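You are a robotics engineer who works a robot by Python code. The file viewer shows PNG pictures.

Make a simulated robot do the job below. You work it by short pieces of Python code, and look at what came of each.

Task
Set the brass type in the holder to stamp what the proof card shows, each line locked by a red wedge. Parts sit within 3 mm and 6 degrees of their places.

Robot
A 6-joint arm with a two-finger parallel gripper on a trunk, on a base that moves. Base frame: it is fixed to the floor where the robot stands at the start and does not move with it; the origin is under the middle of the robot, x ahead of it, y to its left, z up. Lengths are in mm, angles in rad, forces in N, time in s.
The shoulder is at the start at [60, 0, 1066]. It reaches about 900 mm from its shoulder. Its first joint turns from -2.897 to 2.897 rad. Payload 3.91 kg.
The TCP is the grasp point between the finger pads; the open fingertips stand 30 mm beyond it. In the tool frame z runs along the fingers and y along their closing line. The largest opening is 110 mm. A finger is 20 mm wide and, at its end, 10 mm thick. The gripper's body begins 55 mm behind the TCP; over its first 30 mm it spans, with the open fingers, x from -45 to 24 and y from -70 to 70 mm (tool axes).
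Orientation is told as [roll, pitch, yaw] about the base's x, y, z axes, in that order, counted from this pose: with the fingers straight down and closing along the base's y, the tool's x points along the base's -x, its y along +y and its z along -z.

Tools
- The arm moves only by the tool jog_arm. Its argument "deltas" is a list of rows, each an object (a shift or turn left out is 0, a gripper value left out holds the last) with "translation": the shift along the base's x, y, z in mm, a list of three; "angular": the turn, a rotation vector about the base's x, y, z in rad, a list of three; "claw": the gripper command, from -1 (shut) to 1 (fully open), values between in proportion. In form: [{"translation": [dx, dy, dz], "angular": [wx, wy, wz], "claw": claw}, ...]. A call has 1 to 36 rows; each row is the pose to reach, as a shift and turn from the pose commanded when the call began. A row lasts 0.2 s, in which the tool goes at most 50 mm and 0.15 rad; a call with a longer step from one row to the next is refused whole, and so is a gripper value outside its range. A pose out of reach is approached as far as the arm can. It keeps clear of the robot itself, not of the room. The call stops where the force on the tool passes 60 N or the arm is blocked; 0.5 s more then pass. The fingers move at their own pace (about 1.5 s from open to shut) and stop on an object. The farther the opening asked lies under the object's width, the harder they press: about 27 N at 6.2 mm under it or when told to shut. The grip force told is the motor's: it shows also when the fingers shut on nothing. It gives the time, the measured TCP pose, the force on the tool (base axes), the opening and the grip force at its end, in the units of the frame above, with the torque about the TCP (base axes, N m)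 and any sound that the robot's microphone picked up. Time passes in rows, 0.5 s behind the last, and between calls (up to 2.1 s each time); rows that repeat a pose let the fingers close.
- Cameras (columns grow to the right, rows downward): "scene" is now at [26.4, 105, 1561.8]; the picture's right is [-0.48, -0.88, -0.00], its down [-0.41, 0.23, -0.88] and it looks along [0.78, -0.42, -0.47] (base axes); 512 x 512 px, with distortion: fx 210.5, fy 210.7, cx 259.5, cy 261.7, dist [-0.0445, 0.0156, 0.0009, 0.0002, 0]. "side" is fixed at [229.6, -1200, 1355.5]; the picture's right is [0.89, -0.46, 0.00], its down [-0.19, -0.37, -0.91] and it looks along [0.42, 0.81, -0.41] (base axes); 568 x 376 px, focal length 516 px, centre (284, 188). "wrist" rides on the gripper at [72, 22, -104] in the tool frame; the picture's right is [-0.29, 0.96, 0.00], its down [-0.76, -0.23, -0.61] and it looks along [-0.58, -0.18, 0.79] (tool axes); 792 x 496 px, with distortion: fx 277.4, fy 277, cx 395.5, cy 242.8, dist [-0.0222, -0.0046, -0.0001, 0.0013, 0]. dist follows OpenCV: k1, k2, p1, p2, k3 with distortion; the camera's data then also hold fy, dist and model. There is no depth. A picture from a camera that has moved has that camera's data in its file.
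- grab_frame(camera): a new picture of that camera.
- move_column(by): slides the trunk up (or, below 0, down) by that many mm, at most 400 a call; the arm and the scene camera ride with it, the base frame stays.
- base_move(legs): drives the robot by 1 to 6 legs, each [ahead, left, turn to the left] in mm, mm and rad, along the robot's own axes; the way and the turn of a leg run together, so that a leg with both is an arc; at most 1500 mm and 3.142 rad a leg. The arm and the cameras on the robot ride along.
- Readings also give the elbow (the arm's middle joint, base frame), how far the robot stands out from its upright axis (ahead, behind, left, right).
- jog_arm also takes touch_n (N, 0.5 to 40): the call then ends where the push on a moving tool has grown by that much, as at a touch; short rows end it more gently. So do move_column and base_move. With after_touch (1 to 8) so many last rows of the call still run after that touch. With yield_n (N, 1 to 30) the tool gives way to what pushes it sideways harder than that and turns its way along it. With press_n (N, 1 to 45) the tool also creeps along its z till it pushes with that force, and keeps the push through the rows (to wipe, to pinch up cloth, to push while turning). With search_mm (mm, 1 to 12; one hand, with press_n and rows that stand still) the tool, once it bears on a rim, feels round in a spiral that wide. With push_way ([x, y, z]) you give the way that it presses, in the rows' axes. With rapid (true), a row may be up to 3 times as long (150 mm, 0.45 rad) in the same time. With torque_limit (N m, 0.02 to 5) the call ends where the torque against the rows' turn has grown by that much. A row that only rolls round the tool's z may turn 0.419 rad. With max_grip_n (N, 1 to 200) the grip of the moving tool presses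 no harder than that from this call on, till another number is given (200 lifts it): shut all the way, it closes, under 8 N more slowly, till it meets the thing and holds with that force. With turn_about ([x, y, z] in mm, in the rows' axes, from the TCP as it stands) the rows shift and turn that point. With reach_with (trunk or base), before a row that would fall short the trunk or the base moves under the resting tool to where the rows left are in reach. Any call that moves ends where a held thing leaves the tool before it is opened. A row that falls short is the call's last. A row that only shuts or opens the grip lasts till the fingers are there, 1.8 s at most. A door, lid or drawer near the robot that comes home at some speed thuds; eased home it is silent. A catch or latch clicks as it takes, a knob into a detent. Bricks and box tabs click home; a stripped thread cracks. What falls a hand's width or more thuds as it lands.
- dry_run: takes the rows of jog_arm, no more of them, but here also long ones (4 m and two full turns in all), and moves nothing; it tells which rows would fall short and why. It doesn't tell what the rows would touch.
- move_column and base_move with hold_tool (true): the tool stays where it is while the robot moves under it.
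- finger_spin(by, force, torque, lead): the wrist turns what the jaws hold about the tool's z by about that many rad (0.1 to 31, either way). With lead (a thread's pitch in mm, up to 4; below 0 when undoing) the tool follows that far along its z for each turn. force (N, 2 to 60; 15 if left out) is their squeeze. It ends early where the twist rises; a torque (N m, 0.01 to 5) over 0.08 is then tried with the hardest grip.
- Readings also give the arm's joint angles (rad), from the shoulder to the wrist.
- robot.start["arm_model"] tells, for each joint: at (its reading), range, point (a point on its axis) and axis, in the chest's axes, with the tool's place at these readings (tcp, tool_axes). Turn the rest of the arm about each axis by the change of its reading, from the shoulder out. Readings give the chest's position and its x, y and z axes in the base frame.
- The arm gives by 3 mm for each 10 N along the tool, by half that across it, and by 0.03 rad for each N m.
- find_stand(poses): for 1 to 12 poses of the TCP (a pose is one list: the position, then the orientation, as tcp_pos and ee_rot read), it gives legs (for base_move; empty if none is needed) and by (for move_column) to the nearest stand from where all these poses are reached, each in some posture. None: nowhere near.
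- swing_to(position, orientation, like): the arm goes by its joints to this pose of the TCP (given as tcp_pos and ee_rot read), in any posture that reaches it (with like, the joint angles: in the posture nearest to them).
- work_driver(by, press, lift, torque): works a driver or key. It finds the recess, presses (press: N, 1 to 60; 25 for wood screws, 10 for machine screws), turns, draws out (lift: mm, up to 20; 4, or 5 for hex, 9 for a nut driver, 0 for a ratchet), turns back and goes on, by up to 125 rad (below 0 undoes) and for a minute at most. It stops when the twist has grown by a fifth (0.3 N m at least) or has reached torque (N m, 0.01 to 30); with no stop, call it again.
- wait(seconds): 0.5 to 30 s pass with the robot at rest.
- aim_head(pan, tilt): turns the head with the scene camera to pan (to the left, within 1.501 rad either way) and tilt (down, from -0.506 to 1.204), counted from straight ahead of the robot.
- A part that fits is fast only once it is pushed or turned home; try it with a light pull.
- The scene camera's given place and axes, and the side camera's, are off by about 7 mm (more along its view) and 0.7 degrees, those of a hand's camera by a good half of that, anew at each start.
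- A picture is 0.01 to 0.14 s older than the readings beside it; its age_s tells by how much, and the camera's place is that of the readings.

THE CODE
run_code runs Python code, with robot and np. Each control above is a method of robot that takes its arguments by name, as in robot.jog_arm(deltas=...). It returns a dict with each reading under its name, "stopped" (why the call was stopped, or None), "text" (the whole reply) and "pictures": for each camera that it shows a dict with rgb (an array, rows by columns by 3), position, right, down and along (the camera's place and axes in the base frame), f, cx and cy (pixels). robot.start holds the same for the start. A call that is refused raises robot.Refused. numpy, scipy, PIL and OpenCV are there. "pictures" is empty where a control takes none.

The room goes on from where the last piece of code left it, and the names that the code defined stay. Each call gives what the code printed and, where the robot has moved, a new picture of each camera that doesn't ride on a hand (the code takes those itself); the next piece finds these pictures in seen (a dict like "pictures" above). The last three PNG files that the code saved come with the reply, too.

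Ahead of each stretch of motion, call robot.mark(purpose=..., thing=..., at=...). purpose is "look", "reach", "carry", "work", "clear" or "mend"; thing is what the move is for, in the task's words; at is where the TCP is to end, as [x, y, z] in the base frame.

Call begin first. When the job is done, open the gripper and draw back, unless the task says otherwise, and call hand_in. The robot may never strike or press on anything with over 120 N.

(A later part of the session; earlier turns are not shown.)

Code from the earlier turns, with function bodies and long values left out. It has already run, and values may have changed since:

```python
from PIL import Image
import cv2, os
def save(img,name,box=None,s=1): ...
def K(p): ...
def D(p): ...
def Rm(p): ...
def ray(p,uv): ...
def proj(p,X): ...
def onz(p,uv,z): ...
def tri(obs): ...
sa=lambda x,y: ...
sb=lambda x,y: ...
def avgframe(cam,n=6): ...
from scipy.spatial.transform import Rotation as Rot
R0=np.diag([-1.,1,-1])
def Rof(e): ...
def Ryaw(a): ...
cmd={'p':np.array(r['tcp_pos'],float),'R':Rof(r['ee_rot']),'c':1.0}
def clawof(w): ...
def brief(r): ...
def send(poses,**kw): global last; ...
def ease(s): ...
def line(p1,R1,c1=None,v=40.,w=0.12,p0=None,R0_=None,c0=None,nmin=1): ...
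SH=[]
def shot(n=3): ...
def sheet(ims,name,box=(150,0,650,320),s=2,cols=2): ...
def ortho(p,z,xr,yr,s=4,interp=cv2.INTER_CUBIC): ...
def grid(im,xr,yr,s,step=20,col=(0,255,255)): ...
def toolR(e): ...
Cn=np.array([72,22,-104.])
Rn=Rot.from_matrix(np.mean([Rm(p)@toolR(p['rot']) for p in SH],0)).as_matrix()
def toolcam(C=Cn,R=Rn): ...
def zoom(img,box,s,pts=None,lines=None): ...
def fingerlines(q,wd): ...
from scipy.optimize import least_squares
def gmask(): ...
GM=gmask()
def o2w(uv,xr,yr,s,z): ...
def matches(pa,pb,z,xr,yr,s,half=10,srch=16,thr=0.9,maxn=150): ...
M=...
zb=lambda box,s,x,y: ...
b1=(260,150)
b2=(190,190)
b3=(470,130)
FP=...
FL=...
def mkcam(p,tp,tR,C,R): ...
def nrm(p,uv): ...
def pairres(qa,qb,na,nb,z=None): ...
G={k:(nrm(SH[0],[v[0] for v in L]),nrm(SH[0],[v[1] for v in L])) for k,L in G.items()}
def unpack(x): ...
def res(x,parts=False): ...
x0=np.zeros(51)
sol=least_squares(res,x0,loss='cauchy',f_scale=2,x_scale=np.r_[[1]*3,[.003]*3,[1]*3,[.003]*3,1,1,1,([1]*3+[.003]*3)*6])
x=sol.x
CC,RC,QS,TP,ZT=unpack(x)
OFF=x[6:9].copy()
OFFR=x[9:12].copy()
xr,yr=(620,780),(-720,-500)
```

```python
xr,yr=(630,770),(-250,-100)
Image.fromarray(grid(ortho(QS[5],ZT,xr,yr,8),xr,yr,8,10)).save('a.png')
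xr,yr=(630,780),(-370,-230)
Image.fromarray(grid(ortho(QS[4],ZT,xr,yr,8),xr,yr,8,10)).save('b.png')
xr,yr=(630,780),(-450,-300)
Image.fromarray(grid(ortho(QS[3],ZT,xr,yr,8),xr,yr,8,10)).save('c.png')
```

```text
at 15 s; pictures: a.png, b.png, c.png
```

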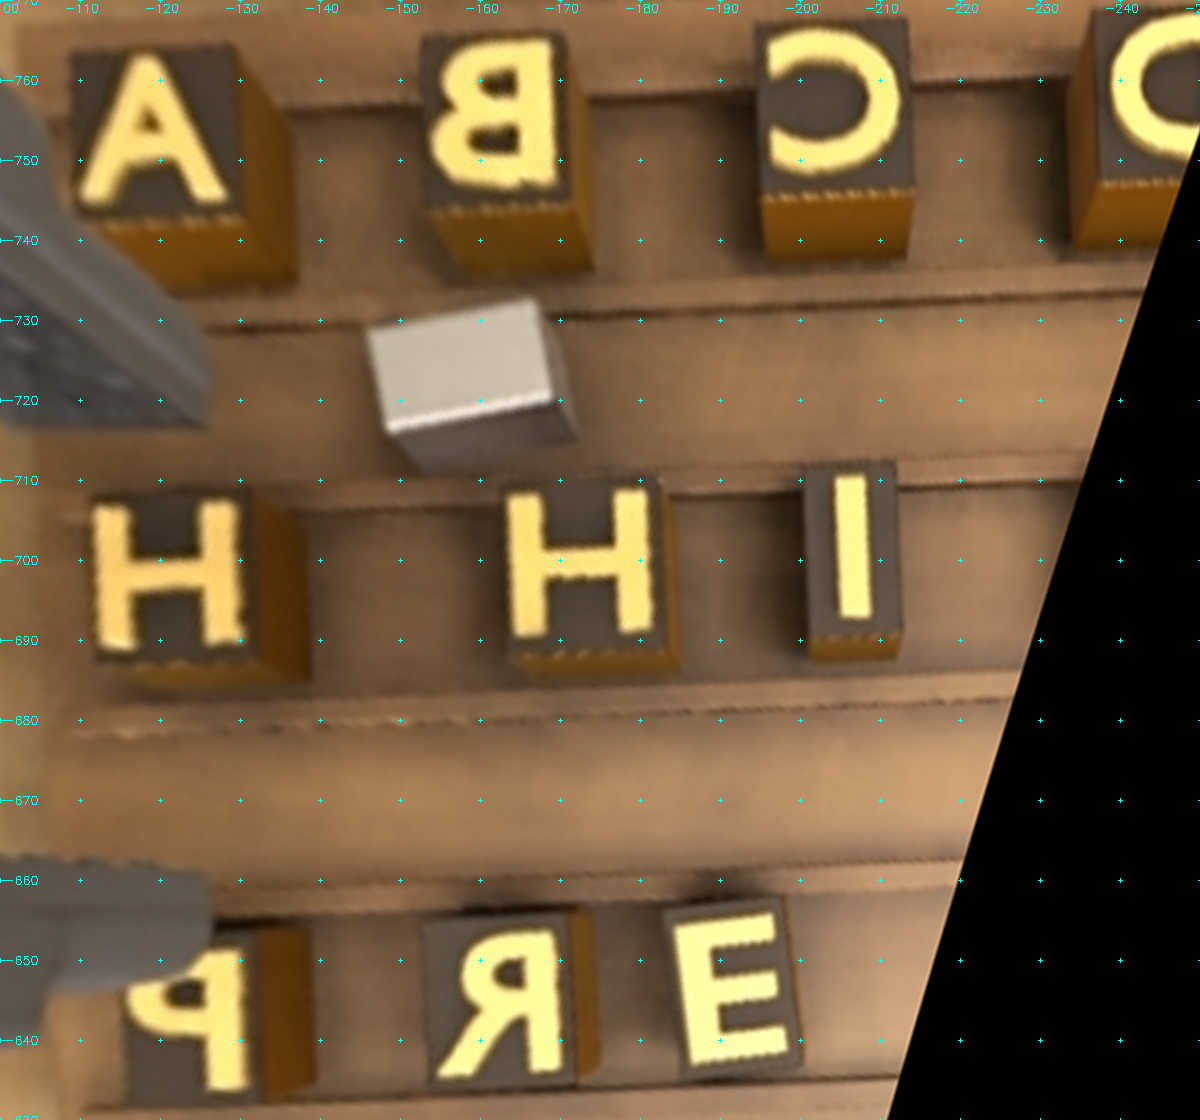

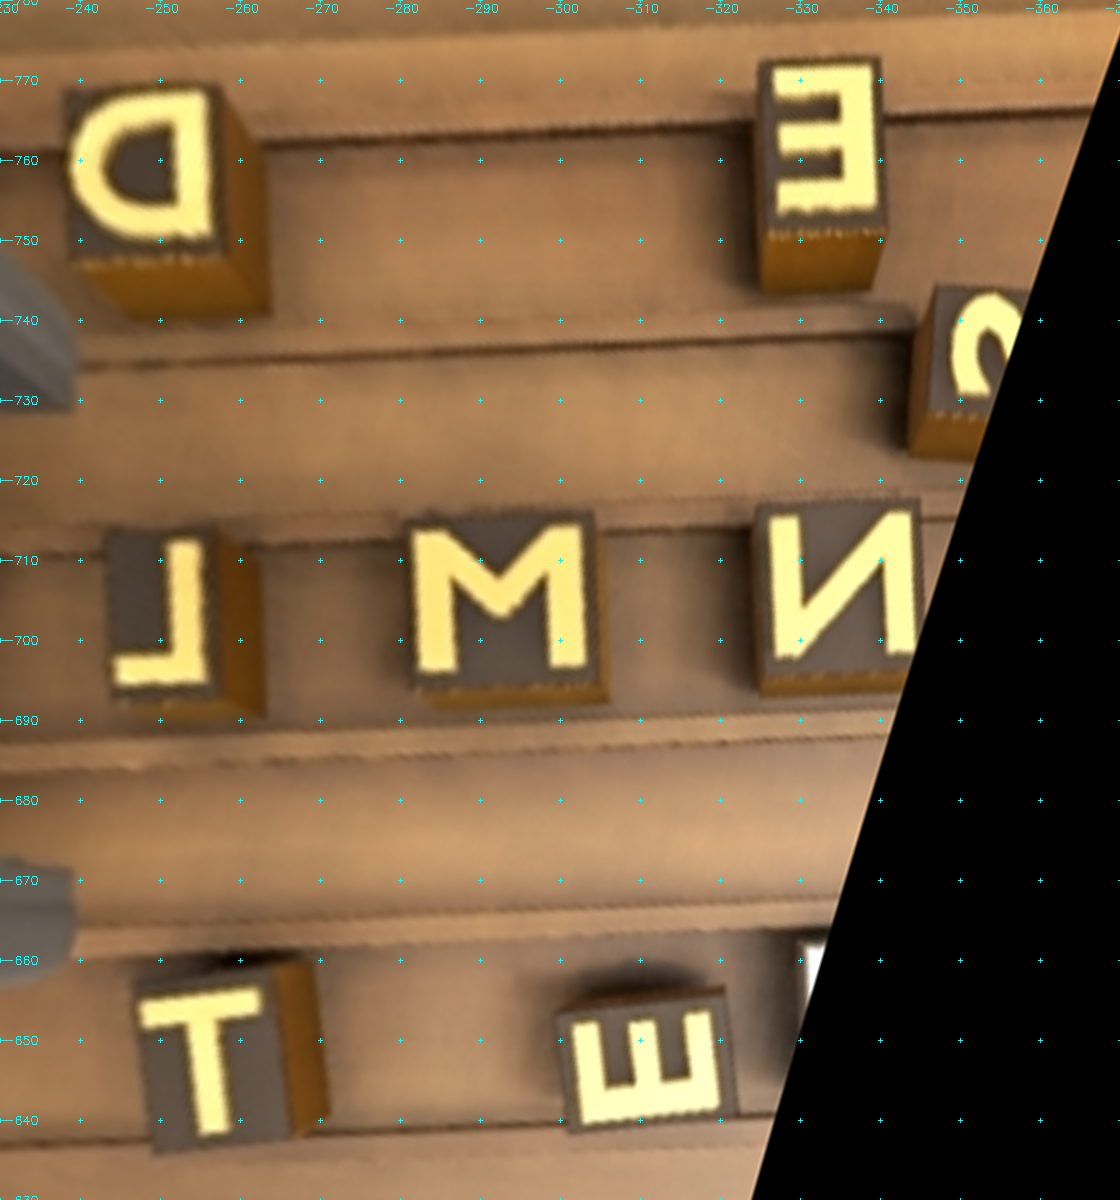

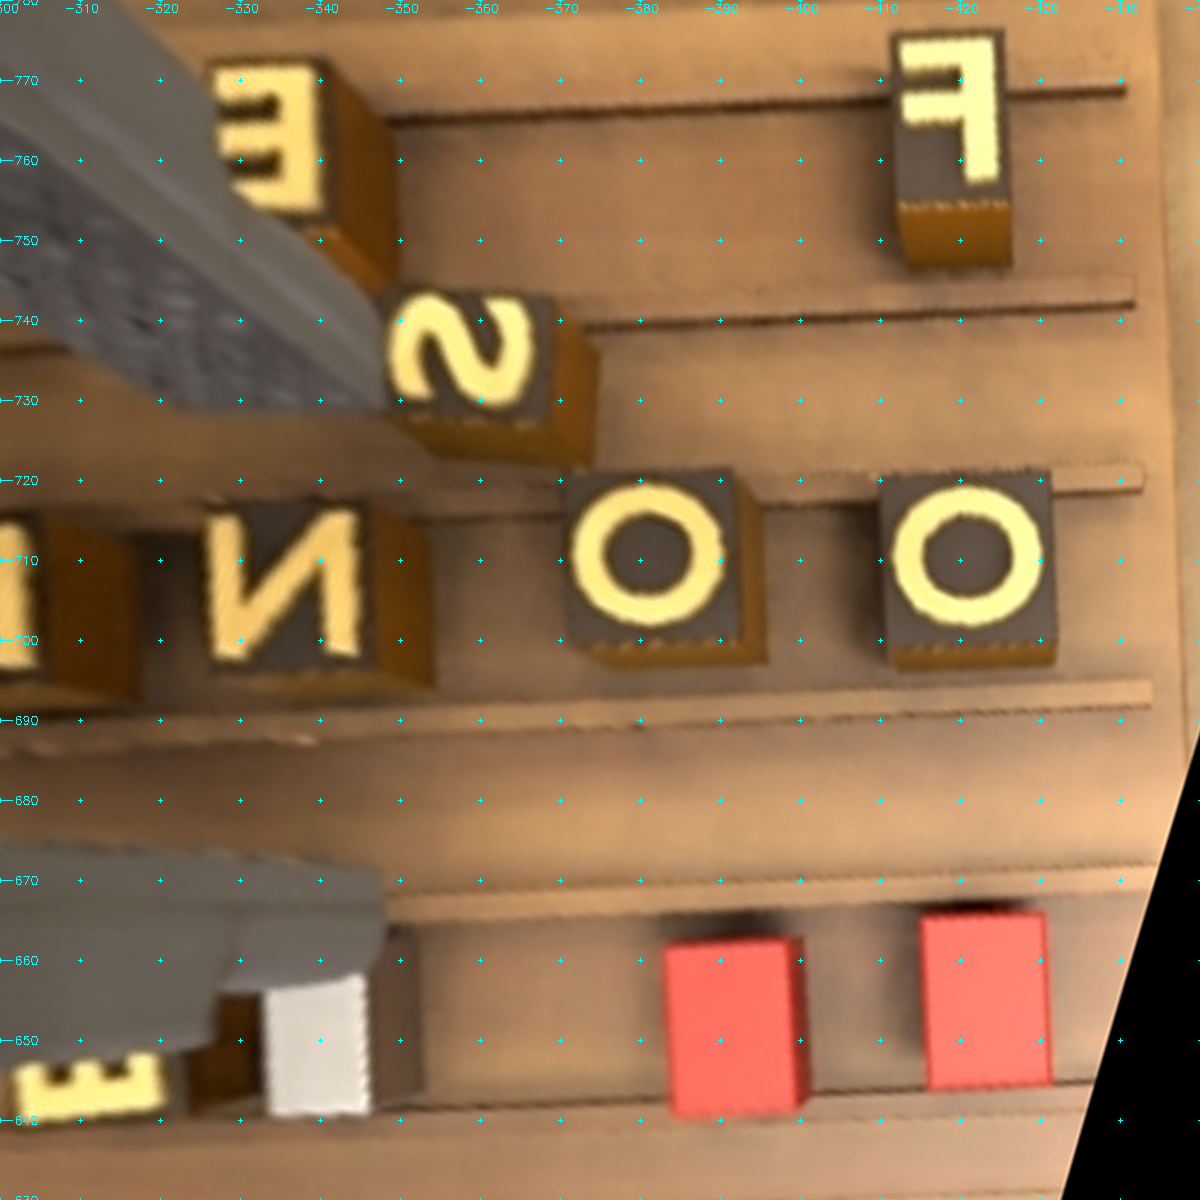

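```python
import time; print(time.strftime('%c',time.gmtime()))
import matplotlib; matplotlib.use('Agg'); import matplotlib.pyplot as plt
def sample(p,Pw,interp=cv2.INTER_CUBIC):
    sh=Pw.shape[:-1]; c=(Pw.reshape(-1,3)-p['position'])@Rm(p).T
    xn,yn=c[:,0]/c[:,2],c[:,1]/c[:,2]; k1,k2,p1_,p2_,k3=D(p); r2=xn*xn+yn*yn; f=1+k1*r2+k2*r2*r2
    u=(xn*f+2*p1_*xn*yn+p2_*(r2+2*xn*xn))*p['f']+p['cx']; v=(yn*f+p1_*(r2+2*yn*yn)+2*p2_*xn*yn)*p.get('fy',p['f'])+p['cy']
    bad=(c[:,2]<1)|(r2>4); u[bad]=-10; v[bad]=-10
    return cv2.remap(p['rgb'],u.reshape(sh).astype(np.float32),v.reshape(sh).astype(np.float32),interp)
def lortho(p,o,th,z,ar,br,s=8):
    """local top view: a (toward wall) up, b (left) to the left"""
    a=ar[1]-(np.arange(int((ar[1]-ar[0])*s))+.5)/s; b=br[1]-(np.arange(int((br[1]-br[0])*s))+.5)/s
    B,A=np.meshgrid(b,a); c,sn=np.cos(th),np.sin(th)
    return sample(p,np.stack([o[0]+A*c-B*sn,o[1]+A*sn+B*c,np.full_like(A,z)],-1)),a,b
TH=np.radians(2.35); HO=np.array([695.0,-532.0])
fig,ax=plt.subplots(3,1,figsize=(16,13))
for i,b0 in [(2,-22),(1,-60),(1,-100),(1,-140),(0,-160)]:
    im,a,b=lortho(QS[i],HO,TH,838.5,(-55,55),(b0-4,b0+4)); ax[0].plot(a,im.mean((1,2)),label=f'{i} {b0}')
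ax[0].legend(); ax[0].set_xticks(range(-54,56,2)); ax[0].grid()
for i,a0 in [(2,30),(2,-30),(1,30)]:
    im,a,b=lortho(QS[i],HO,TH,838.5,(a0-5,a0+5),(-25,15)); ax[1].plot(b,im[...,1].mean(0),label=f'{i} {a0}')
ax[1].legend(); ax[1].set_xticks(range(-25,16,1)); ax[1].grid()
for i,a0 in [(0,30),(0,-30),(1,34)]:
    im,a,b=lortho(QS[i],HO,TH,838.5,(a0-3,a0+3),(-200,-160)); ax[2].plot(b,im[...,1].mean(0),label=f'{i} {a0}')
ax[2].legend(); ax[2].set_xticks(range(-200,-159,1)); ax[2].grid()
plt.tight_layout(); plt.savefig('a.png',dpi=90); plt.close()
Image.fromarray(zoom(SH[2]['rgb'],(260,0,450,120),7)).save('b.png')
```

```text
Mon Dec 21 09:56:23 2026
Traceback (most recent call last):
  File "code15", line 3, in <module>
    import matplotlib; matplotlib.use('Agg'); import matplotlib.pyplot as plt
    ^^^^^^^^^^^^^^^^^
ModuleNotFoundError: No module named 'matplotlib'
at 15 s; pictures: none, as the robot has not moved
```

```python
from scipy.ndimage import gaussian_filter1d
from scipy.signal import find_peaks
def sample(p,Pw,interp=cv2.INTER_CUBIC):
    sh=Pw.shape[:-1]; c=(Pw.reshape(-1,3)-p['position'])@Rm(p).T
    xn,yn=c[:,0]/c[:,2],c[:,1]/c[:,2]; k1,k2,p1_,p2_,k3=D(p); r2=xn*xn+yn*yn; f=1+k1*r2+k2*r2*r2
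    u=(xn*f+2*p1_*xn*yn+p2_*(r2+2*xn*xn))*p['f']+p['cx']; v=(yn*f+p1_*(r2+2*yn*yn)+2*p2_*xn*yn)*p.get('fy',p['f'])+p['cy']
    bad=(c[:,2]<1)|(r2>4); u[bad]=-10; v[bad]=-10
    return cv2.remap(p['rgb'],u.reshape(sh).astype(np.float32),v.reshape(sh).astype(np.float32),interp)
def lortho(p,o,th,z,ar,br,s=8):
    a=ar[1]-(np.arange(int((ar[1]-ar[0])*s))+.5)/s; b=br[1]-(np.arange(int((br[1]-br[0])*s))+.5)/s
    B,A=np.meshgrid(b,a); c,sn=np.cos(th),np.sin(th)
    return sample(p,np.stack([o[0]+A*c-B*sn,o[1]+A*sn+B*c,np.full_like(A,z)],-1)),a,b
def edges(t,v,thr=8):
    g=gaussian_filter1d(v.astype(float),1.5,order=1)/abs(t[1]-t[0]); pk,_=find_peaks(abs(g),height=thr); out=[]
    for i in pk:
        y0,y1,y2=abs(g[i-1:i+2]); d=0.5*(y0-y2)/(y0-2*y1+y2); out.append((round(float(t[i]+d*(t[1]-t[0])),2),int(g[i])))
    return out
TH=np.radians(2.35); HO=np.array([695.0,-532.0])
for i,b0 in [(2,-20),(2,-6),(1,-60),(1,-100),(1,-140),(0,-160)]:
    im,a,b=lortho(QS[i],HO,TH,838.5,(-55,55),(b0-3,b0+3)); print(i,b0,edges(a,im[...,0].mean(1),12))
print()
for i,a0 in [(2,30),(2,-30),(1,26)]:
    im,a,b=lortho(QS[i],HO,TH,838.5,(a0-5,a0+5),(-25,15)); print(i,a0,edges(b,im[...,1].mean(0)))
for i,a0 in [(0,30),(0,-30),(1,34)]:
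    im,a,b=lortho(QS[i],HO,TH,838.5,(a0-3,a0+3),(-200,-160)); print(i,a0,edges(b,im[...,1].mean(0),6))
Image.fromarray(zoom(SH[2]['rgb'],(260,0,450,120),7)).save('b.png')
```

```text
2 -20 [(46.71, 32), (43.02, -55), (41.48, -24), (38.94, 39), (18.95, -21), (17.72, 52), (13.98, -55), (12.54, -25), (11.23, 52), (-12.33, -46), (-13.6, 90), (-17.41, -71), (-18.9, 54), (-37.24, -13), (-38.54, -15), (-39.28, -15), (-40.56, -17)]
2 -6 [(46.83, 34), (43.02, -52), (41.27, -21), (38.92, 51), (19.06, -38), (17.78, 32), (13.98, -52), (12.6, -19), (11.25, 43), (-12.29, -44), (-13.54, 88), (-17.39, -69), (-18.71, 51), (-19.75, 38), (-39.5, -47), (-42.5, 102), (-46.28, -68), (-47.35, 53)]
1 -60 [(46.3, 20), (42.21, -29), (38.43, 12), (17.53, 26), (13.59, -21), (-13.81, 45), (-17.69, -39), (-39.72, -19), (-42.65, 67), (-46.46, -33)]
1 -100 [(46.25, 21), (42.39, -38), (38.33, 29), (17.43, 47), (13.66, -39), (10.75, 20), (-12.51, -27), (-13.78, 76), (-17.63, -57), (-19.27, 30), (-41.08, -40), (-42.61, 97), (-46.29, -43), (-47.56, 19)]
1 -140 [(46.18, 35), (42.51, -60), (40.81, -29), (38.55, 45), (18.65, -22), (17.41, 51), (13.6, -46), (12.34, -23), (10.7, 41), (-12.56, -58), (-13.76, 90), (-17.62, -61), (-19.38, 48), (-38.22, -12), (-39.89, -29), (-41.14, -53), (-42.62, 114), (-46.24, -59), (-47.46, 41)]
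0 -160 [(47.25, 15), (43.16, -19), (18.3, 28), (13.88, -17), (-13.28, 37), (-17.1, -25), (-40.31, -24), (-41.97, 50), (-45.63, -18)]

2 30 [(10.42, -12), (9.03, -16), (6.1, 61), (0.13, -43), (-16.52, 55)]
2 -30 [(10.82, -12), (9.2, -37), (7.99, 80), (2.42, -66), (0.33, 13), (-14.6, 76), (-21.7, -53), (-22.49, -53), (-23.11, -53)]
1 26 [(6.53, 9), (0.59, -27), (-21.34, 11)]
0 30 [(-177.7, 31), (-183.77, -19), (-185.02, -22), (-186.78, 23), (-190.77, 8)]
0 -30 [(-178.17, -7), (-180.0, 39), (-185.58, -42), (-186.56, -35), (-188.6, 52), (-192.95, 6)]
1 34 [(-173.04, -19), (-175.19, -28), (-177.08, -26), (-178.05, -45)]
at 15 s; pictures: b.png
```

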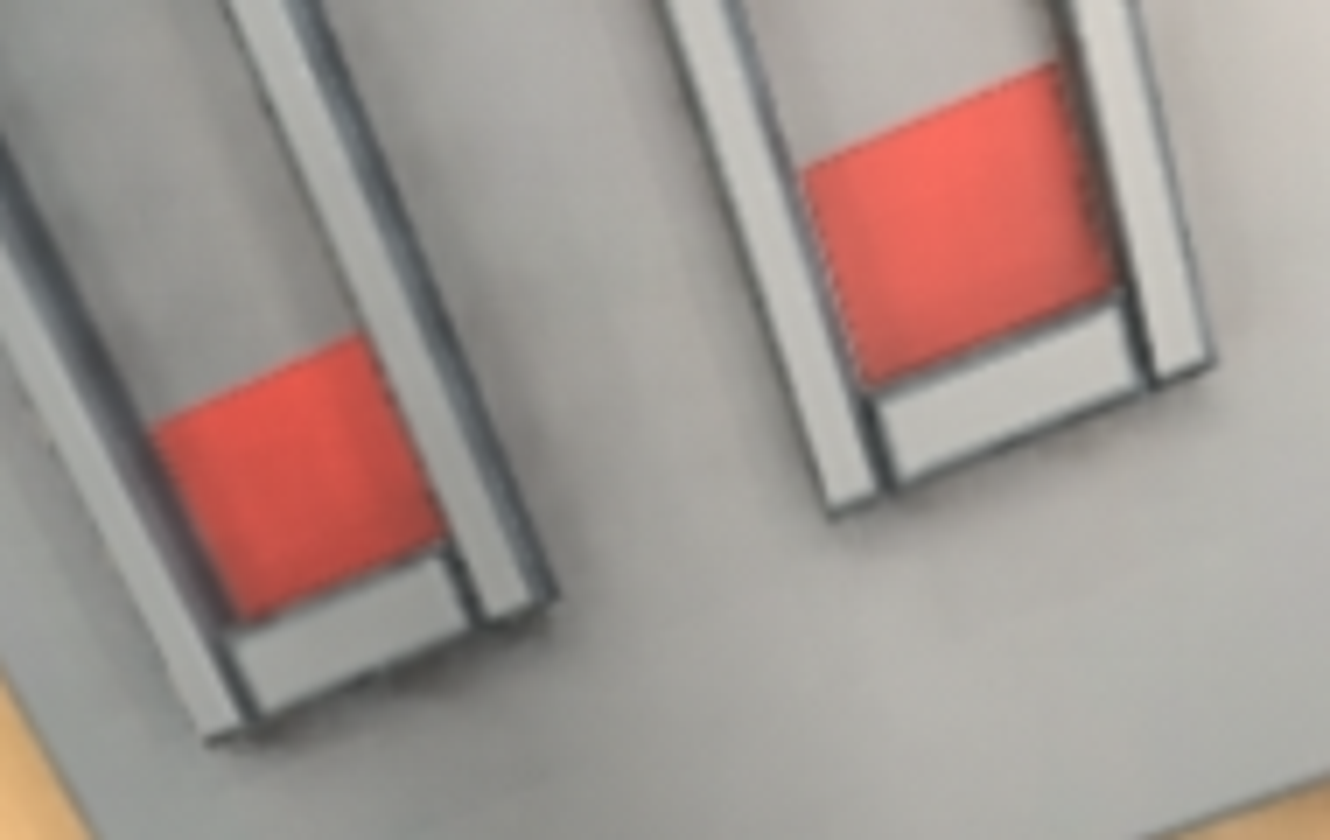

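```python
cmd['p']=cmd['p']+OFF; cmd['R']=Rot.from_rotvec(OFFR).as_matrix()@cmd['R']
# x, y, turn (deg), width, grasp yaw (deg)
PC={'P':(643.2,-124.0,2.4,17.4,90),'E1':(761.9,-332.7,2.0,15.3,90),'A':(753.4,-119.1,2.5,20.9,90),'C':(756.8,-204.3,2.4,19.4,90),
'E2':(646.5,-191.6,6.3,15.3,-90),'sp1':(724.3,-156.5,10.9,12.0,0),'F':(765.5,-418.9,2.4,14.2,90),'O1':(710.4,-421.0,2.3,21.7,90),'R':(644.9,-162.3,2.5,18.8,90),
'T':(647.4,-256.3,6.9,17.7,90),'H1':(697.9,-121.2,2.4,20.2,90),'I':(701.5,-206.6,2.2,12.0,90),'S':(735.7,-357.6,-3.3,16.1,0),'sp2':(651.3,-338.4,2.3,12.0,90),
'H2':(699.2,-172.9,2.3,20.2,90),'O2':(710.5,-381.2,2.3,21.7,90),'M':(704.9,-292.7,2.5,24.0,90),'E3':(646.9,-310.9,6.0,15.3,0),
'W1':(654.9,-423.3,2.4,15.7,90),'W2':(651.5,-391.2,2.6,15.7,90)}
L1=['P','E1','A','C','E2','sp1','F','O1','R']; L2=['T','H1','I','S','sp2','H2','O2','M','E3']
ENDS={1:(-177.6,0.1),2:(-180.0,2.3)}; AL={1:30.2,2:-29.8}; GAP=0.5
def h2w(a,b): return HO+a*np.array([np.cos(TH),np.sin(TH)])+b*np.array([-np.sin(TH),np.cos(TH)])
def w2h(p): d=np.array(p[:2])-HO; return np.array([d@[np.cos(TH),np.sin(TH)],d@[-np.sin(TH),np.cos(TH)]])
TGT={}
for ln,L in((1,L1),(2,L2)):
    b=ENDS[ln][0]
    for n in L:
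        b+=GAP; TGT[n]=(ln,b+PC[n][3]/2); b+=PC[n][3]
    print(ln,'room for wedge',ENDS[ln][1]-b)
print(TGT)
ZG=870.8; ZC=915.; OPEN=clawof(31); SHUT=clawof(15)
RH=Ryaw(np.pi/2+TH)
def curve(pts,R1,c1=None,v=45.,v0=14.,v1=10.,acc=14.,rad=18.,w=0.14,rspan=None,cspan=None):
    """flowing path from the commanded pose through corner points (rounded), speeds in mm per row"""
    Pp=[cmd['p']]+[np.array(q,float) for q in pts]; dense=[Pp[0]]; marks=[]
    for i in range(1,len(Pp)-1):
        a,b,c=Pp[i-1],Pp[i],Pp[i+1]; la,lc=np.linalg.norm(b-a),np.linalg.norm(c-b)
        ra=min(rad,la*(0.5 if i>1 else 0.8)); rc=min(rad*1.0,lc*(0.5 if i<len(Pp)-2 else 0.8))
        s,e=b+(a-b)/la*ra,b+(c-b)/lc*rc
        for t in np.linspace(0,1,12): dense.append((1-t)**2*s+2*t*(1-t)*b+t*t*e)
    dense.append(Pp[-1]); dense=np.array(dense); S=np.r_[0,np.cumsum(np.linalg.norm(np.diff(dense,axis=0),axis=1))]; Lt=S[-1]
    Ra=cmd['R']; y0=np.arctan2(Ra[1,0],Ra[0,0]); y1=np.arctan2(R1[1,0],R1[0,0]); rv=np.array([0,0,y1-y0])
    rest=Rot.from_matrix(R1@(Ryaw(y1-y0)@Ra).T).as_rotvec()
    ra_,rb_=rspan if rspan else (0,0); rb_=Lt-rb_
    ss=np.linspace(0,Lt,2000); vv=np.minimum(v,np.minimum(np.sqrt(v0**2+2*acc*ss),np.sqrt(v1**2+2*acc*(Lt-ss))))
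    fr=np.clip((ss-ra_)/(rb_-ra_),0,1); fr=0.75*fr+0.25*fr*fr*(3-2*fr); dr=np.gradient(fr,ss)*abs(rv[2])
    vv=np.minimum(vv,w/np.maximum(dr,1e-9)); T=np.r_[0,np.cumsum(np.diff(ss)/(0.5*(vv[1:]+vv[:-1])))]
    n=int(np.ceil(T[-1])); c0=cmd['c']; c1=c0 if c1 is None else c1; out=[]
    for k in range(1,n+1):
        s=np.interp(k/n*T[-1],T,ss); f=np.interp(s,ss,fr)
        out.append((np.array([np.interp(s,S,dense[:,j]) for j in range(3)]),Rot.from_rotvec(rest*f).as_matrix()@Ryaw(rv[2]*f)@Ra,c1))
    return out
def cam(p,dp=(0,0,0)): return mkcam(p,p['cmd']['p']+np.array(dp),p['cmd']['R'],CC,RC)
def gpose(n):
    x_,y_,th,wd,gy=PC[n]; return np.array([x_,y_,ZG]),Ryaw(np.radians(gy+th))
g,Rg=gpose('P')
robot.mark(purpose='reach',thing='brass type P',at=g.tolist())
rows=curve([g+[0,0,32],g],Rg,OPEN,v=30,rspan=(0,25))
for q_ in rows: print(q_[0])
r=send(rows); p=shot()
r=send([(g,Rg,SHUT)]); p_=shot()
sheet([p['rgb'],p_['rgb']],'a.png',box=(280,60,500,290),s=3.4)
```

```text
1 room for wedge 18.199999999999964
2 room for wedge 18.600000000000023
{'P': (1, -168.4), 'E1': (1, -151.54999999999998), 'A': (1, -132.95), 'C': (1, -112.29999999999997), 'E2': (1, -94.44999999999996), 'sp1': (1, -80.29999999999997), 'F': (1, -66.69999999999997), 'O1': (1, -48.249999999999964), 'R': (1, -27.499999999999964), 'T': (2, -170.65), 'H1': (2, -151.20000000000002), 'I': (2, -134.60000000000002), 'S': (2, -120.05000000000003), 'sp2': (2, -105.50000000000003), 'H2': (2, -88.90000000000003), 'O2': (2, -67.45000000000003), 'M': (2, -44.10000000000002), 'E3': (2, -23.950000000000024)}
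[ 667.993 -130.594  914.303]
[ 649.079 -125.564  902.717]
[ 643.2   -124.     883.151]
[ 643.2 -124.   870.8]
t 16.6 tcp [642.6, -125.1, 870.5] rot [0.001, -0.002, 1.614] F [-0.3, -0.1, -1.5] M [-0.01, -0.02, 0.02] w 30.7 0.0 stop: None
   > joints allow a turn about the tool's z of: [3.84, -1.92]
shot 6 [ 624.3 -198.3  975. ]
t 17.1 tcp [642.2, -125.1, 870.6] rot [0.001, 0.0, 1.614] F [0.3, -0.7, -0.4] M [0.0, -0.01, 0.02] w 21.8 18.1 stop: None
   > mean force: [-0.16, -0.18, -0.01]
   > joints allow a turn about the tool's z of: [3.84, -1.92]
shot 7 [ 624.1 -198.2  975.3]
at 17 s; pictures: scene, side, a.png
```

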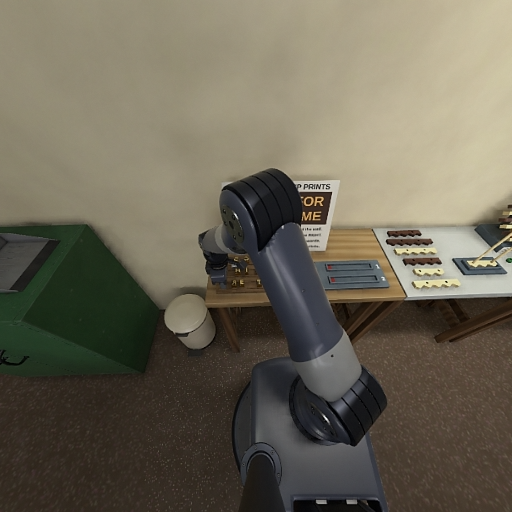

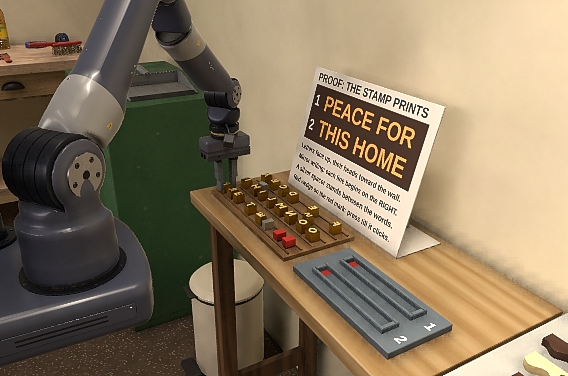

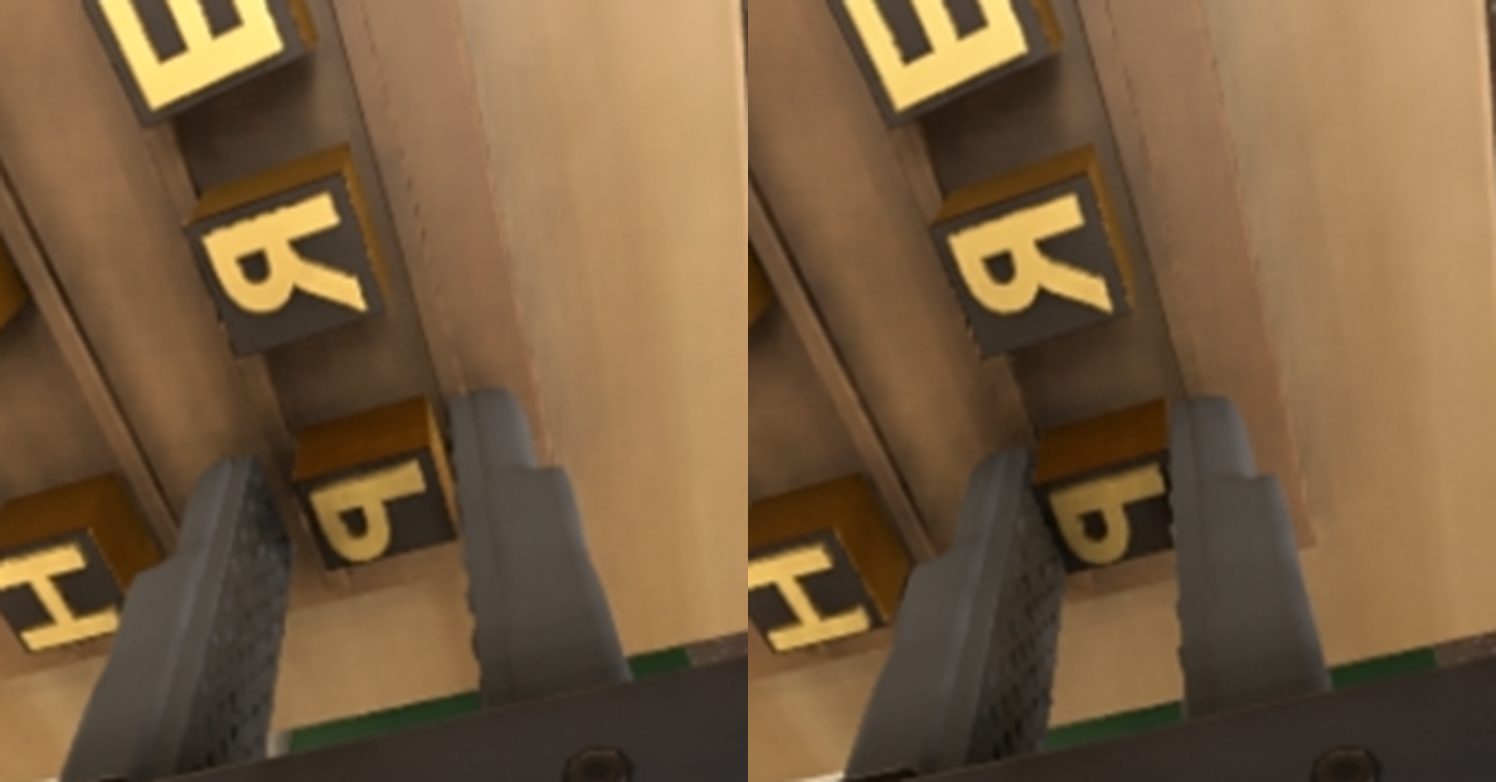

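```python
xr,yr=(620,720),(-210,-100)
a_=grid(ortho(cam(SH[6]),ZT,xr,yr,8),xr,yr,8,10); b_=grid(ortho(cam(SH[7]),ZT,xr,yr,8),xr,yr,8,10)
Image.fromarray(np.hstack([a_,b_])).save('a.png')
q6=cam(SH[6]); 
for u,v in matches(QS[5],q6,ZT,(620,780),(-230,-100),5,half=14,srch=15,thr=0.9):
    print(*tri([(QS[5],u),(q6,v)]), onz(q6,v,ZT)[0]-onz(QS[5],u,ZT)[0])
```

```text
[ 649.006 -163.788  849.466] [0.5, 0.5] [-0.334  0.951  0.   ]
[ 641.786 -190.269  848.39 ] [0.5, 0.5] [-0.375  1.03   0.   ]
[ 654.547 -194.96   848.556] [0.5, 0.5] [-0.372  0.988  0.   ]
[ 647.267 -195.38   848.478] [0.4, 0.4] [-0.357  0.954  0.   ]
[ 694.307 -207.41   848.866] [0.3, 0.3] [-0.443  0.772  0.   ]
[ 648.672 -189.516  848.697] [0.4, 0.4] [-0.345  0.951  0.   ]
[ 637.896 -186.927  848.195] [0.4, 0.4] [-0.45  0.79  0.  ]
[ 697.205 -175.537  849.207] [0.4, 0.4] [-0.416  0.732  0.   ]
[ 640.359 -196.574  848.045] [0.4, 0.4] [-0.411  0.988  0.   ]
[ 710.179 -206.802  849.093] [0.3, 0.3] [-0.419  0.75   0.   ]
[ 636.916 -166.587  849.242] [0.4, 0.4] [-0.356  0.895  0.   ]
[ 702.715 -175.416  849.714] [0.4, 0.4] [-0.236  0.729  0.   ]
[ 754.092 -163.195  849.803] [0.3, 0.3] [-0.262  0.687  0.   ]
[ 653.3   -184.769  848.958] [0.4, 0.4] [-0.338  0.78   0.   ]
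[ 759.318 -163.026  849.793] [0.3, 0.3] [-0.277  0.62   0.   ]
[ 641.982 -164.445  849.698] [0.5, 0.5] [-0.271  0.952  0.   ]
[ 708.038 -179.155  849.401] [0.4, 0.4] [-0.348  0.809  0.   ]
[ 752.901 -158.781  849.769] [0.3, 0.3] [-0.286  0.657  0.   ]
[ 697.216 -168.414  849.097] [0.4, 0.4] [-0.475  0.812  0.   ]
[ 643.625 -158.837  850.339] [0.4, 0.4] [-0.139  0.853  0.   ]
[ 692.178 -177.933  849.179] [0.4, 0.4] [-0.405  0.772  0.   ]
[ 753.341 -197.181  849.755] [0.3, 0.3] [-0.254  0.624  0.   ]
[ 702.285 -168.162  849.776] [0.4, 0.4] [-0.231  0.788  0.   ]
[ 634.778 -126.711  851.049] [0.4, 0.4] [-0.215  0.958  0.   ]
[ 707.285 -163.955  849.828] [0.4, 0.4] [-0.226  0.786  0.   ]
[ 652.444 -167.415  849.517] [0.5, 0.5] [-0.296  0.968  0.   ]
[ 756.794 -155.421  849.984] [0.3, 0.3] [-0.184  0.672  0.   ]
[ 636.149 -155.307  850.016] [0.5, 0.5] [-0.271  0.92   0.   ]
[ 701.038 -123.865  850.435] [0.4, 0.4] [-0.113  0.841  0.   ]
[ 745.36  -127.112  851.102] [0.4, 0.4] [0.313 0.998 0.   ]
[ 691.826 -164.524  848.776] [0.4, 0.4] [-0.591  0.776  0.   ]
[ 718.609 -147.31   846.009] [0.4, 0.4] [-1.798  0.563  0.   ]
[ 748.265 -167.828  849.816] [0.3, 0.3] [-0.248  0.669  0.   ]
[ 764.317 -167.144  849.848] [0.4, 0.4] [-0.223  0.846  0.   ]
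[ 634.784 -129.624  850.529] [0.3, 0.3] [-0.206  0.611  0.   ]
[ 764.838 -196.787  849.671] [0.3, 0.3] [-0.317  0.606  0.   ]
[ 706.232 -125.365  849.769] [0.4, 0.4] [-0.357  0.781  0.   ]
[ 722.673 -166.872  845.638] [0.4, 0.4] [-1.924  0.839  0.   ]
[ 636.379 -158.175  850.078] [0.4, 0.4] [-0.218  0.834  0.   ]
[ 750.569 -197.219  849.668] [0.3, 0.3] [-0.306  0.546  0.   ]
[ 762.675 -116.886  849.156] [0.3, 0.3] [-0.651  0.586  0.   ]
[ 729.448 -145.426  846.604] [0.4, 0.4] [-1.644  0.627  0.   ]
[ 733.184 -164.865  846.537] [0.4, 0.4] [-1.658  0.714  0.   ]
[ 650.62  -158.518  849.945] [0.4, 0.4] [-0.235  0.879  0.   ]
[ 760.949 -207.025  849.806] [0.3, 0.3] [-0.23   0.626  0.   ]
[ 748.418 -156.417  849.886] [0.3, 0.3] [-0.233  0.63   0.   ]
[ 746.967 -195.946  846.919] [0.6, 0.6] [-1.473  1.382  0.   ]
[ 755.38  -207.244  849.708] [0.3, 0.3] [-0.276  0.603  0.   ]
[ 746.605 -164.541  850.508] [0.8, 0.8] [-0.231 -1.669  0.   ]
[ 758.311 -207.857  849.499] [0.3, 0.3] [-0.387  0.609  0.   ]
[ 768.433 -212.452  848.08 ] [0.2, 0.2] [-1.174  0.545  0.   ]
[ 753.983 -154.302  849.981] [0.3, 0.3] [-0.2    0.501  0.   ]
[ 750.621 -154.338  850.269] [0.3, 0.3] [-0.052  0.601  0.   ]
[ 762.349 -155.987  849.754] [0.3, 0.3] [-0.306  0.611  0.   ]
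[ 766.55  -152.376  847.825] [0.6, 0.6] [-1.259  1.017  0.   ]
at 17 s; pictures: a.png
```

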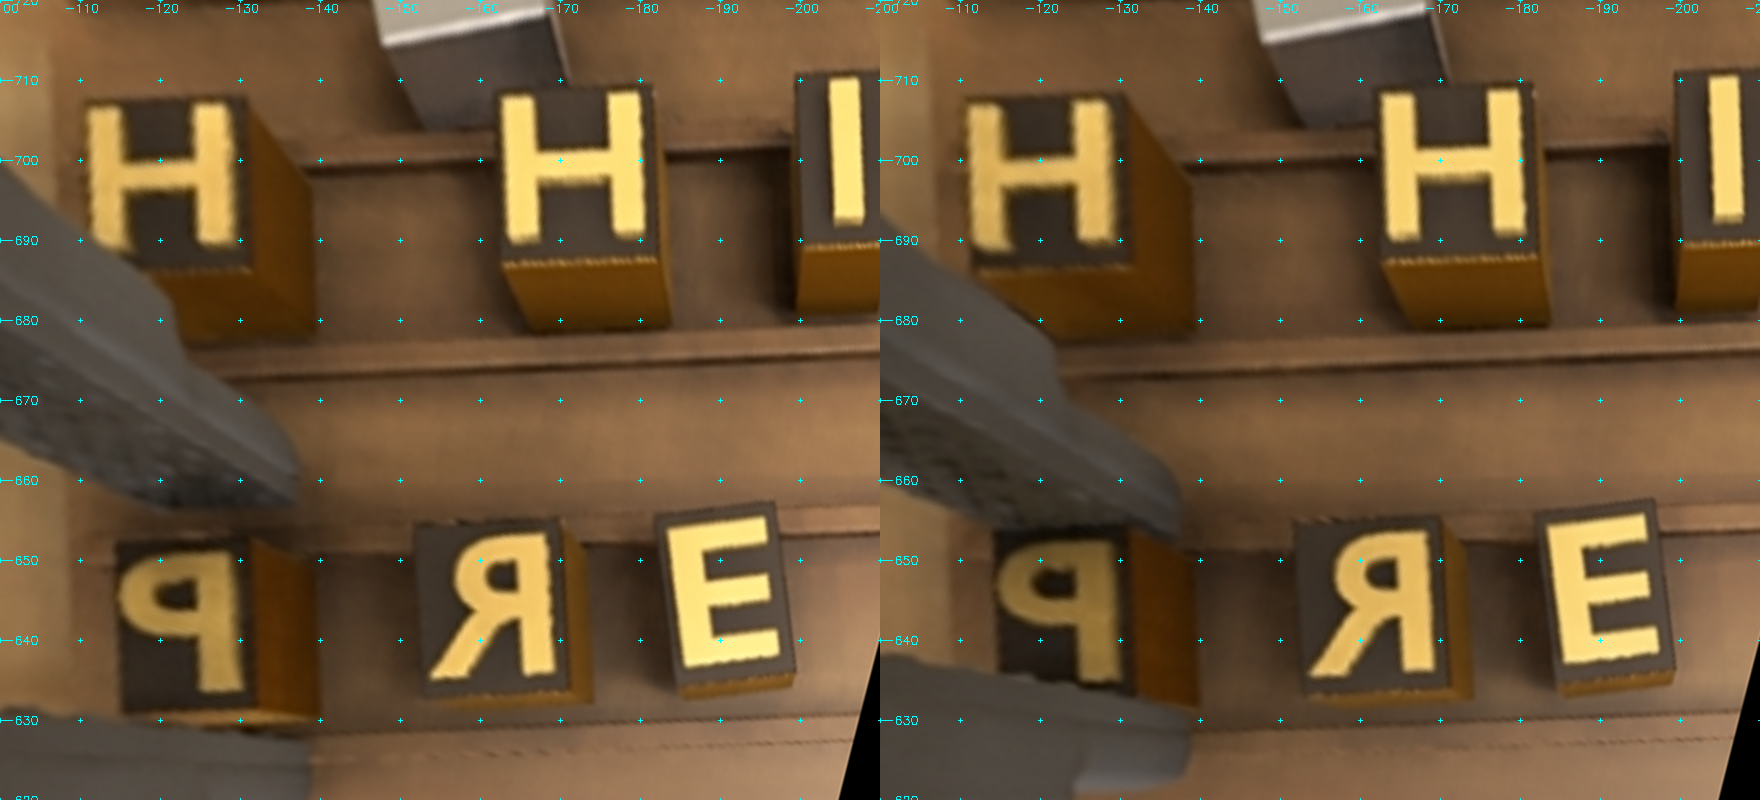

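```python
def hpos(ln,b,z): return np.r_[h2w(AL[ln],b),z]
def held_view(p,zt=ZT,s=10):
    """top view of the held piece in the tool's own frame (as if standing at its grasp height)"""
    q=mkcam(p,np.array([0,0,ZG]),Ryaw(np.pi/2),CC,RC)
    return lortho(q,(0,0),0,zt,(-16,16),(-28,20),s)
def carry(n,db,ln=None,b=None,hz=10,lift=44,side=2.5):
    ln_,b_=TGT[n] if ln is None else (ln,b)
    h=hpos(ln_,b_-db+side,ZG+hz); g=cmd['p'].copy()
    robot.mark(purpose='carry',thing=NAME(n),at=hpos(ln_,b_-db,ZG).tolist())
    rows=curve([g+[0,0,lift],np.r_[h[:2],ZG+lift],h],RH,v=46,v0=10,v1=6,rad=17,rspan=(36,30))
    return send(rows)
def NAME(n): return 'silver spacer' if n.startswith('sp') else 'red wedge' if n.startswith('W') else 'brass type '+n[0]
im,a,b=held_view(SH[7]); print(edges(b,im[(a>3)&(a<8)][...,0].mean(0),5))
r=carry('P',1.2); p=shot()
im2,a,b=held_view(p); print(edges(b,im2[(a>3)&(a<8)][...,0].mean(0),5))
Image.fromarray(np.hstack([im,im2])).save('a.png'); sheet([p['rgb']],'b.png',box=(230,0,530,300),s=3.4)
q=cam(p)
for b0 in (-172,-180):
    im,a,b=lortho(q,HO,TH,838.5,(-55,55),(b0-2,b0+2)); print(b0,edges(a,im[...,0].mean(1),12))
for a0 in (30,-30):
    im,a,b=lortho(q,HO,TH,838.5,(a0-4,a0+4),(-200,-165)); print(a0,edges(b,im[...,1].mean(0),6))
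```

```text
[(15.13, -22), (9.79, -25), (8.63, 34), (4.68, -30), (2.05, 7), (-0.71, 48), (-5.52, -53), (-7.59, 25), (-14.37, -7), (-27.62, -5)]
t 21.7 tcp [731.8, -698.1, 880.9] rot [0.003, 0.0, 1.614] F [-0.7, 1.0, -0.1] M [0.02, 0.03, -0.03] w 21.3 26.4 stop: None
   > joints allow a turn about the tool's z of: [5.061, -0.873]
shot 8 [ 712.6 -770.3  985.1]
[(9.83, -7), (8.74, 38), (4.81, -22), (-0.7, 73), (-3.37, 8), (-3.97, 10), (-5.68, -105), (-7.51, 35), (-14.77, -12), (-18.97, 20), (-22.92, 5), (-24.1, -6), (-25.82, -33), (-27.63, 53)]
-172 [(42.42, 13), (19.41, -24), (18.17, 28), (-9.98, -35), (-13.36, 94), (-17.23, -37), (-37.33, -46), (-38.58, -43), (-40.47, 31), (-42.34, 96), (-46.46, -14)]
-180 [(47.08, 20), (43.21, -42), (41.24, 46), (20.22, -49), (18.15, 69), (13.92, -18), (-9.74, -32), (-13.43, 88), (-17.37, -90), (-19.32, 69), (-40.42, -101), (-42.41, 115), (-46.37, -16)]
30 [(-177.61, 31), (-182.93, -8), (-184.03, -9), (-185.16, -33), (-187.43, 46)]
-30 [(-178.61, -16), (-179.63, 51), (-183.94, 6), (-185.26, -57), (-187.1, -39), (-189.19, 93), (-191.68, 7)]
at 22 s; pictures: scene, side, a.png, b.png
```

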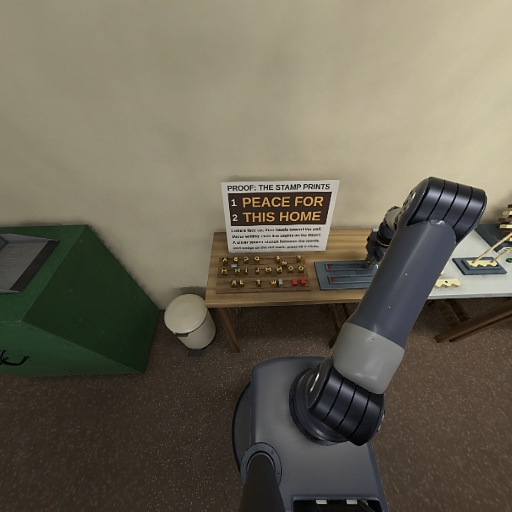

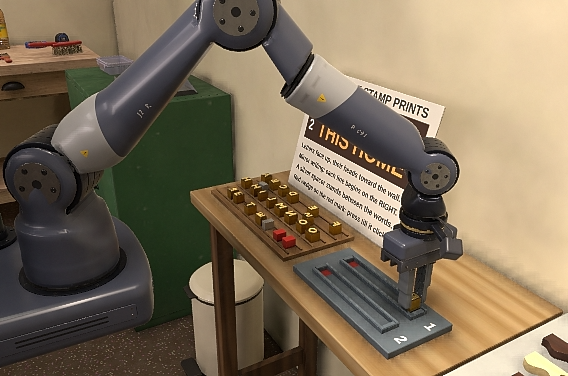

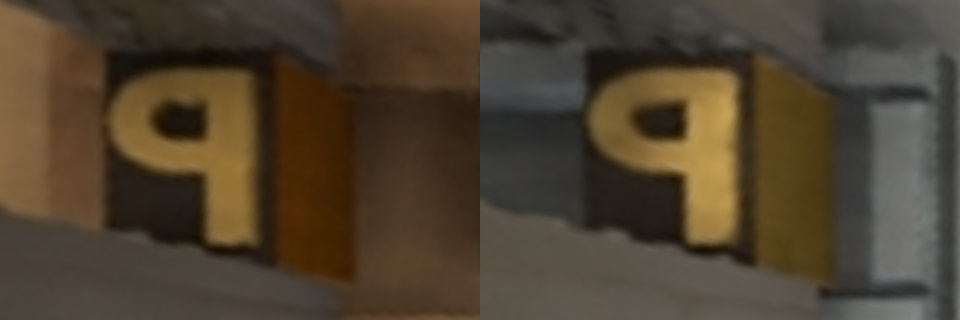

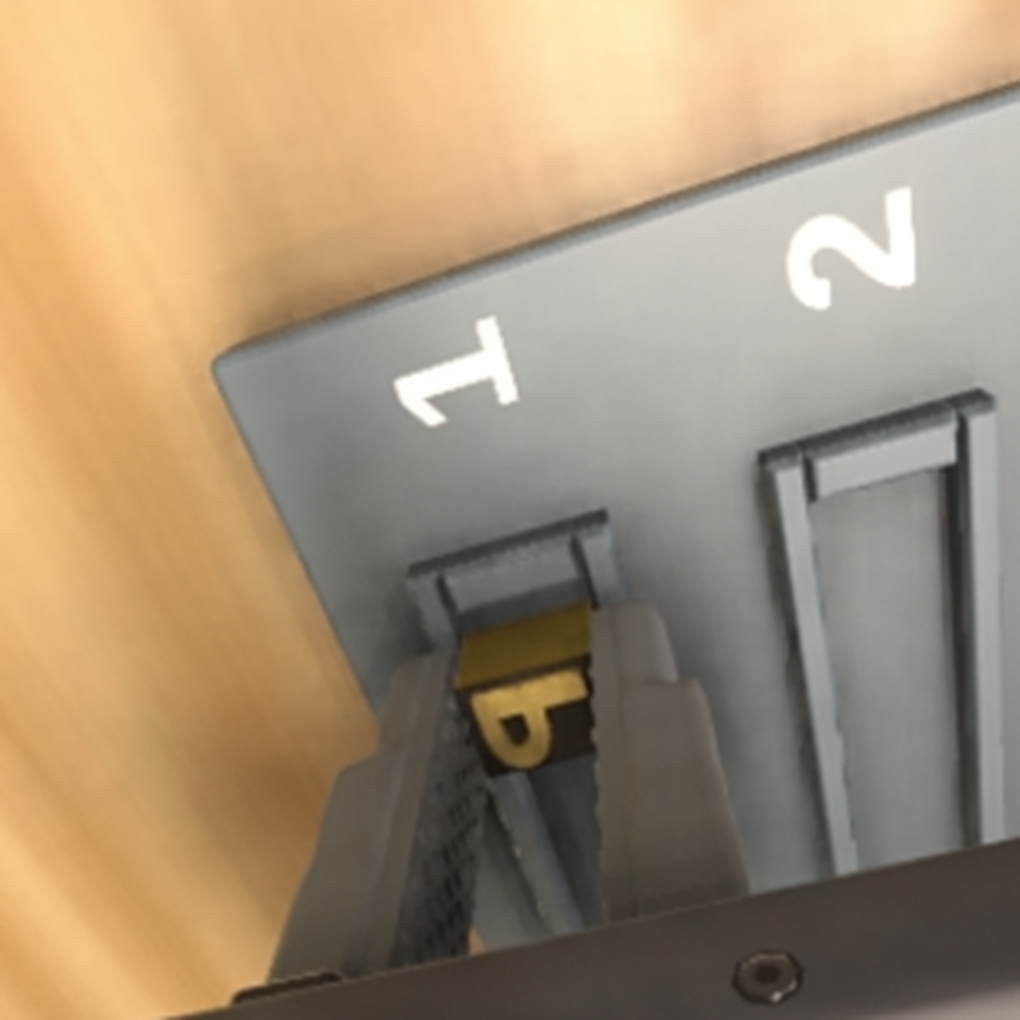

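```python
def lower(a,b,z,side=2.5,touch=10):
    hp=lambda db,dz:(np.r_[h2w(a,b+db),z+dz],RH,cmd['c'])
    return send([hp(side*0.9,6.5),hp(side*0.55,3.0),hp(0.3,1.0),hp(0,0)],touch_n=touch)
r=lower(30.55,-168.4-1.5,ZG-0.5)
p=shot(); sheet([p['rgb']],'b.png',box=(300,100,480,280),s=5)
q=cam(p)
for b0 in (-180,):
    im,a,b=lortho(q,HO,TH,838.5,(-55,55),(b0-2,b0+2)); print(b0,edges(a,im[...,0].mean(1),12))
for a0 in (30,-30):
    im,a,b=lortho(q,HO,TH,838.5,(a0-4,a0+4),(-200,-165)); print(a0,edges(b,im[...,1].mean(0),6))
im2,a,b=held_view(p); print(edges(b,im2[(a>3)&(a<8)][...,0].mean(0),5))
print(cmd['p'])
```

```text
t 22.7 tcp [731.2, -700.5, 874.1] rot [0.003, 0.001, 1.615] F [-3.5, 3.0, 6.0] M [0.08, 0.08, -0.04] w 21.3 26.3 stop: None
   > joints allow a turn about the tool's z of: [5.061, -0.698]
shot 9 [ 713.3 -772.5  977.8]
-180 [(46.92, 15), (42.11, -20), (40.07, 14), (19.69, -22), (19.04, -22), (17.79, 51), (-9.17, -38), (-10.56, -17), (-12.89, 98), (-16.62, -69), (-17.73, 22), (-34.68, -15), (-36.14, -49), (-37.34, -26), (-41.09, 110), (-45.09, -21)]
30 [(-169.68, -70), (-171.91, 17), (-176.37, -8), (-179.99, 40), (-187.67, -40), (-188.88, -8), (-190.0, 57)]
-30 [(-181.15, -6), (-182.34, 44), (-186.51, 9), (-187.63, -66), (-189.39, -42), (-191.71, 88), (-194.39, 8)]
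[(8.88, 51), (4.73, -23), (-0.69, 77), (-3.8, 8), (-5.59, -99), (-7.46, 27), (-11.66, -9), (-15.13, 20), (-18.17, 6), (-22.19, -27), (-24.31, 49), (-26.34, 10)]
[ 732.491 -700.504  870.3  ]
at 23 s; pictures: scene, side, b.png
```

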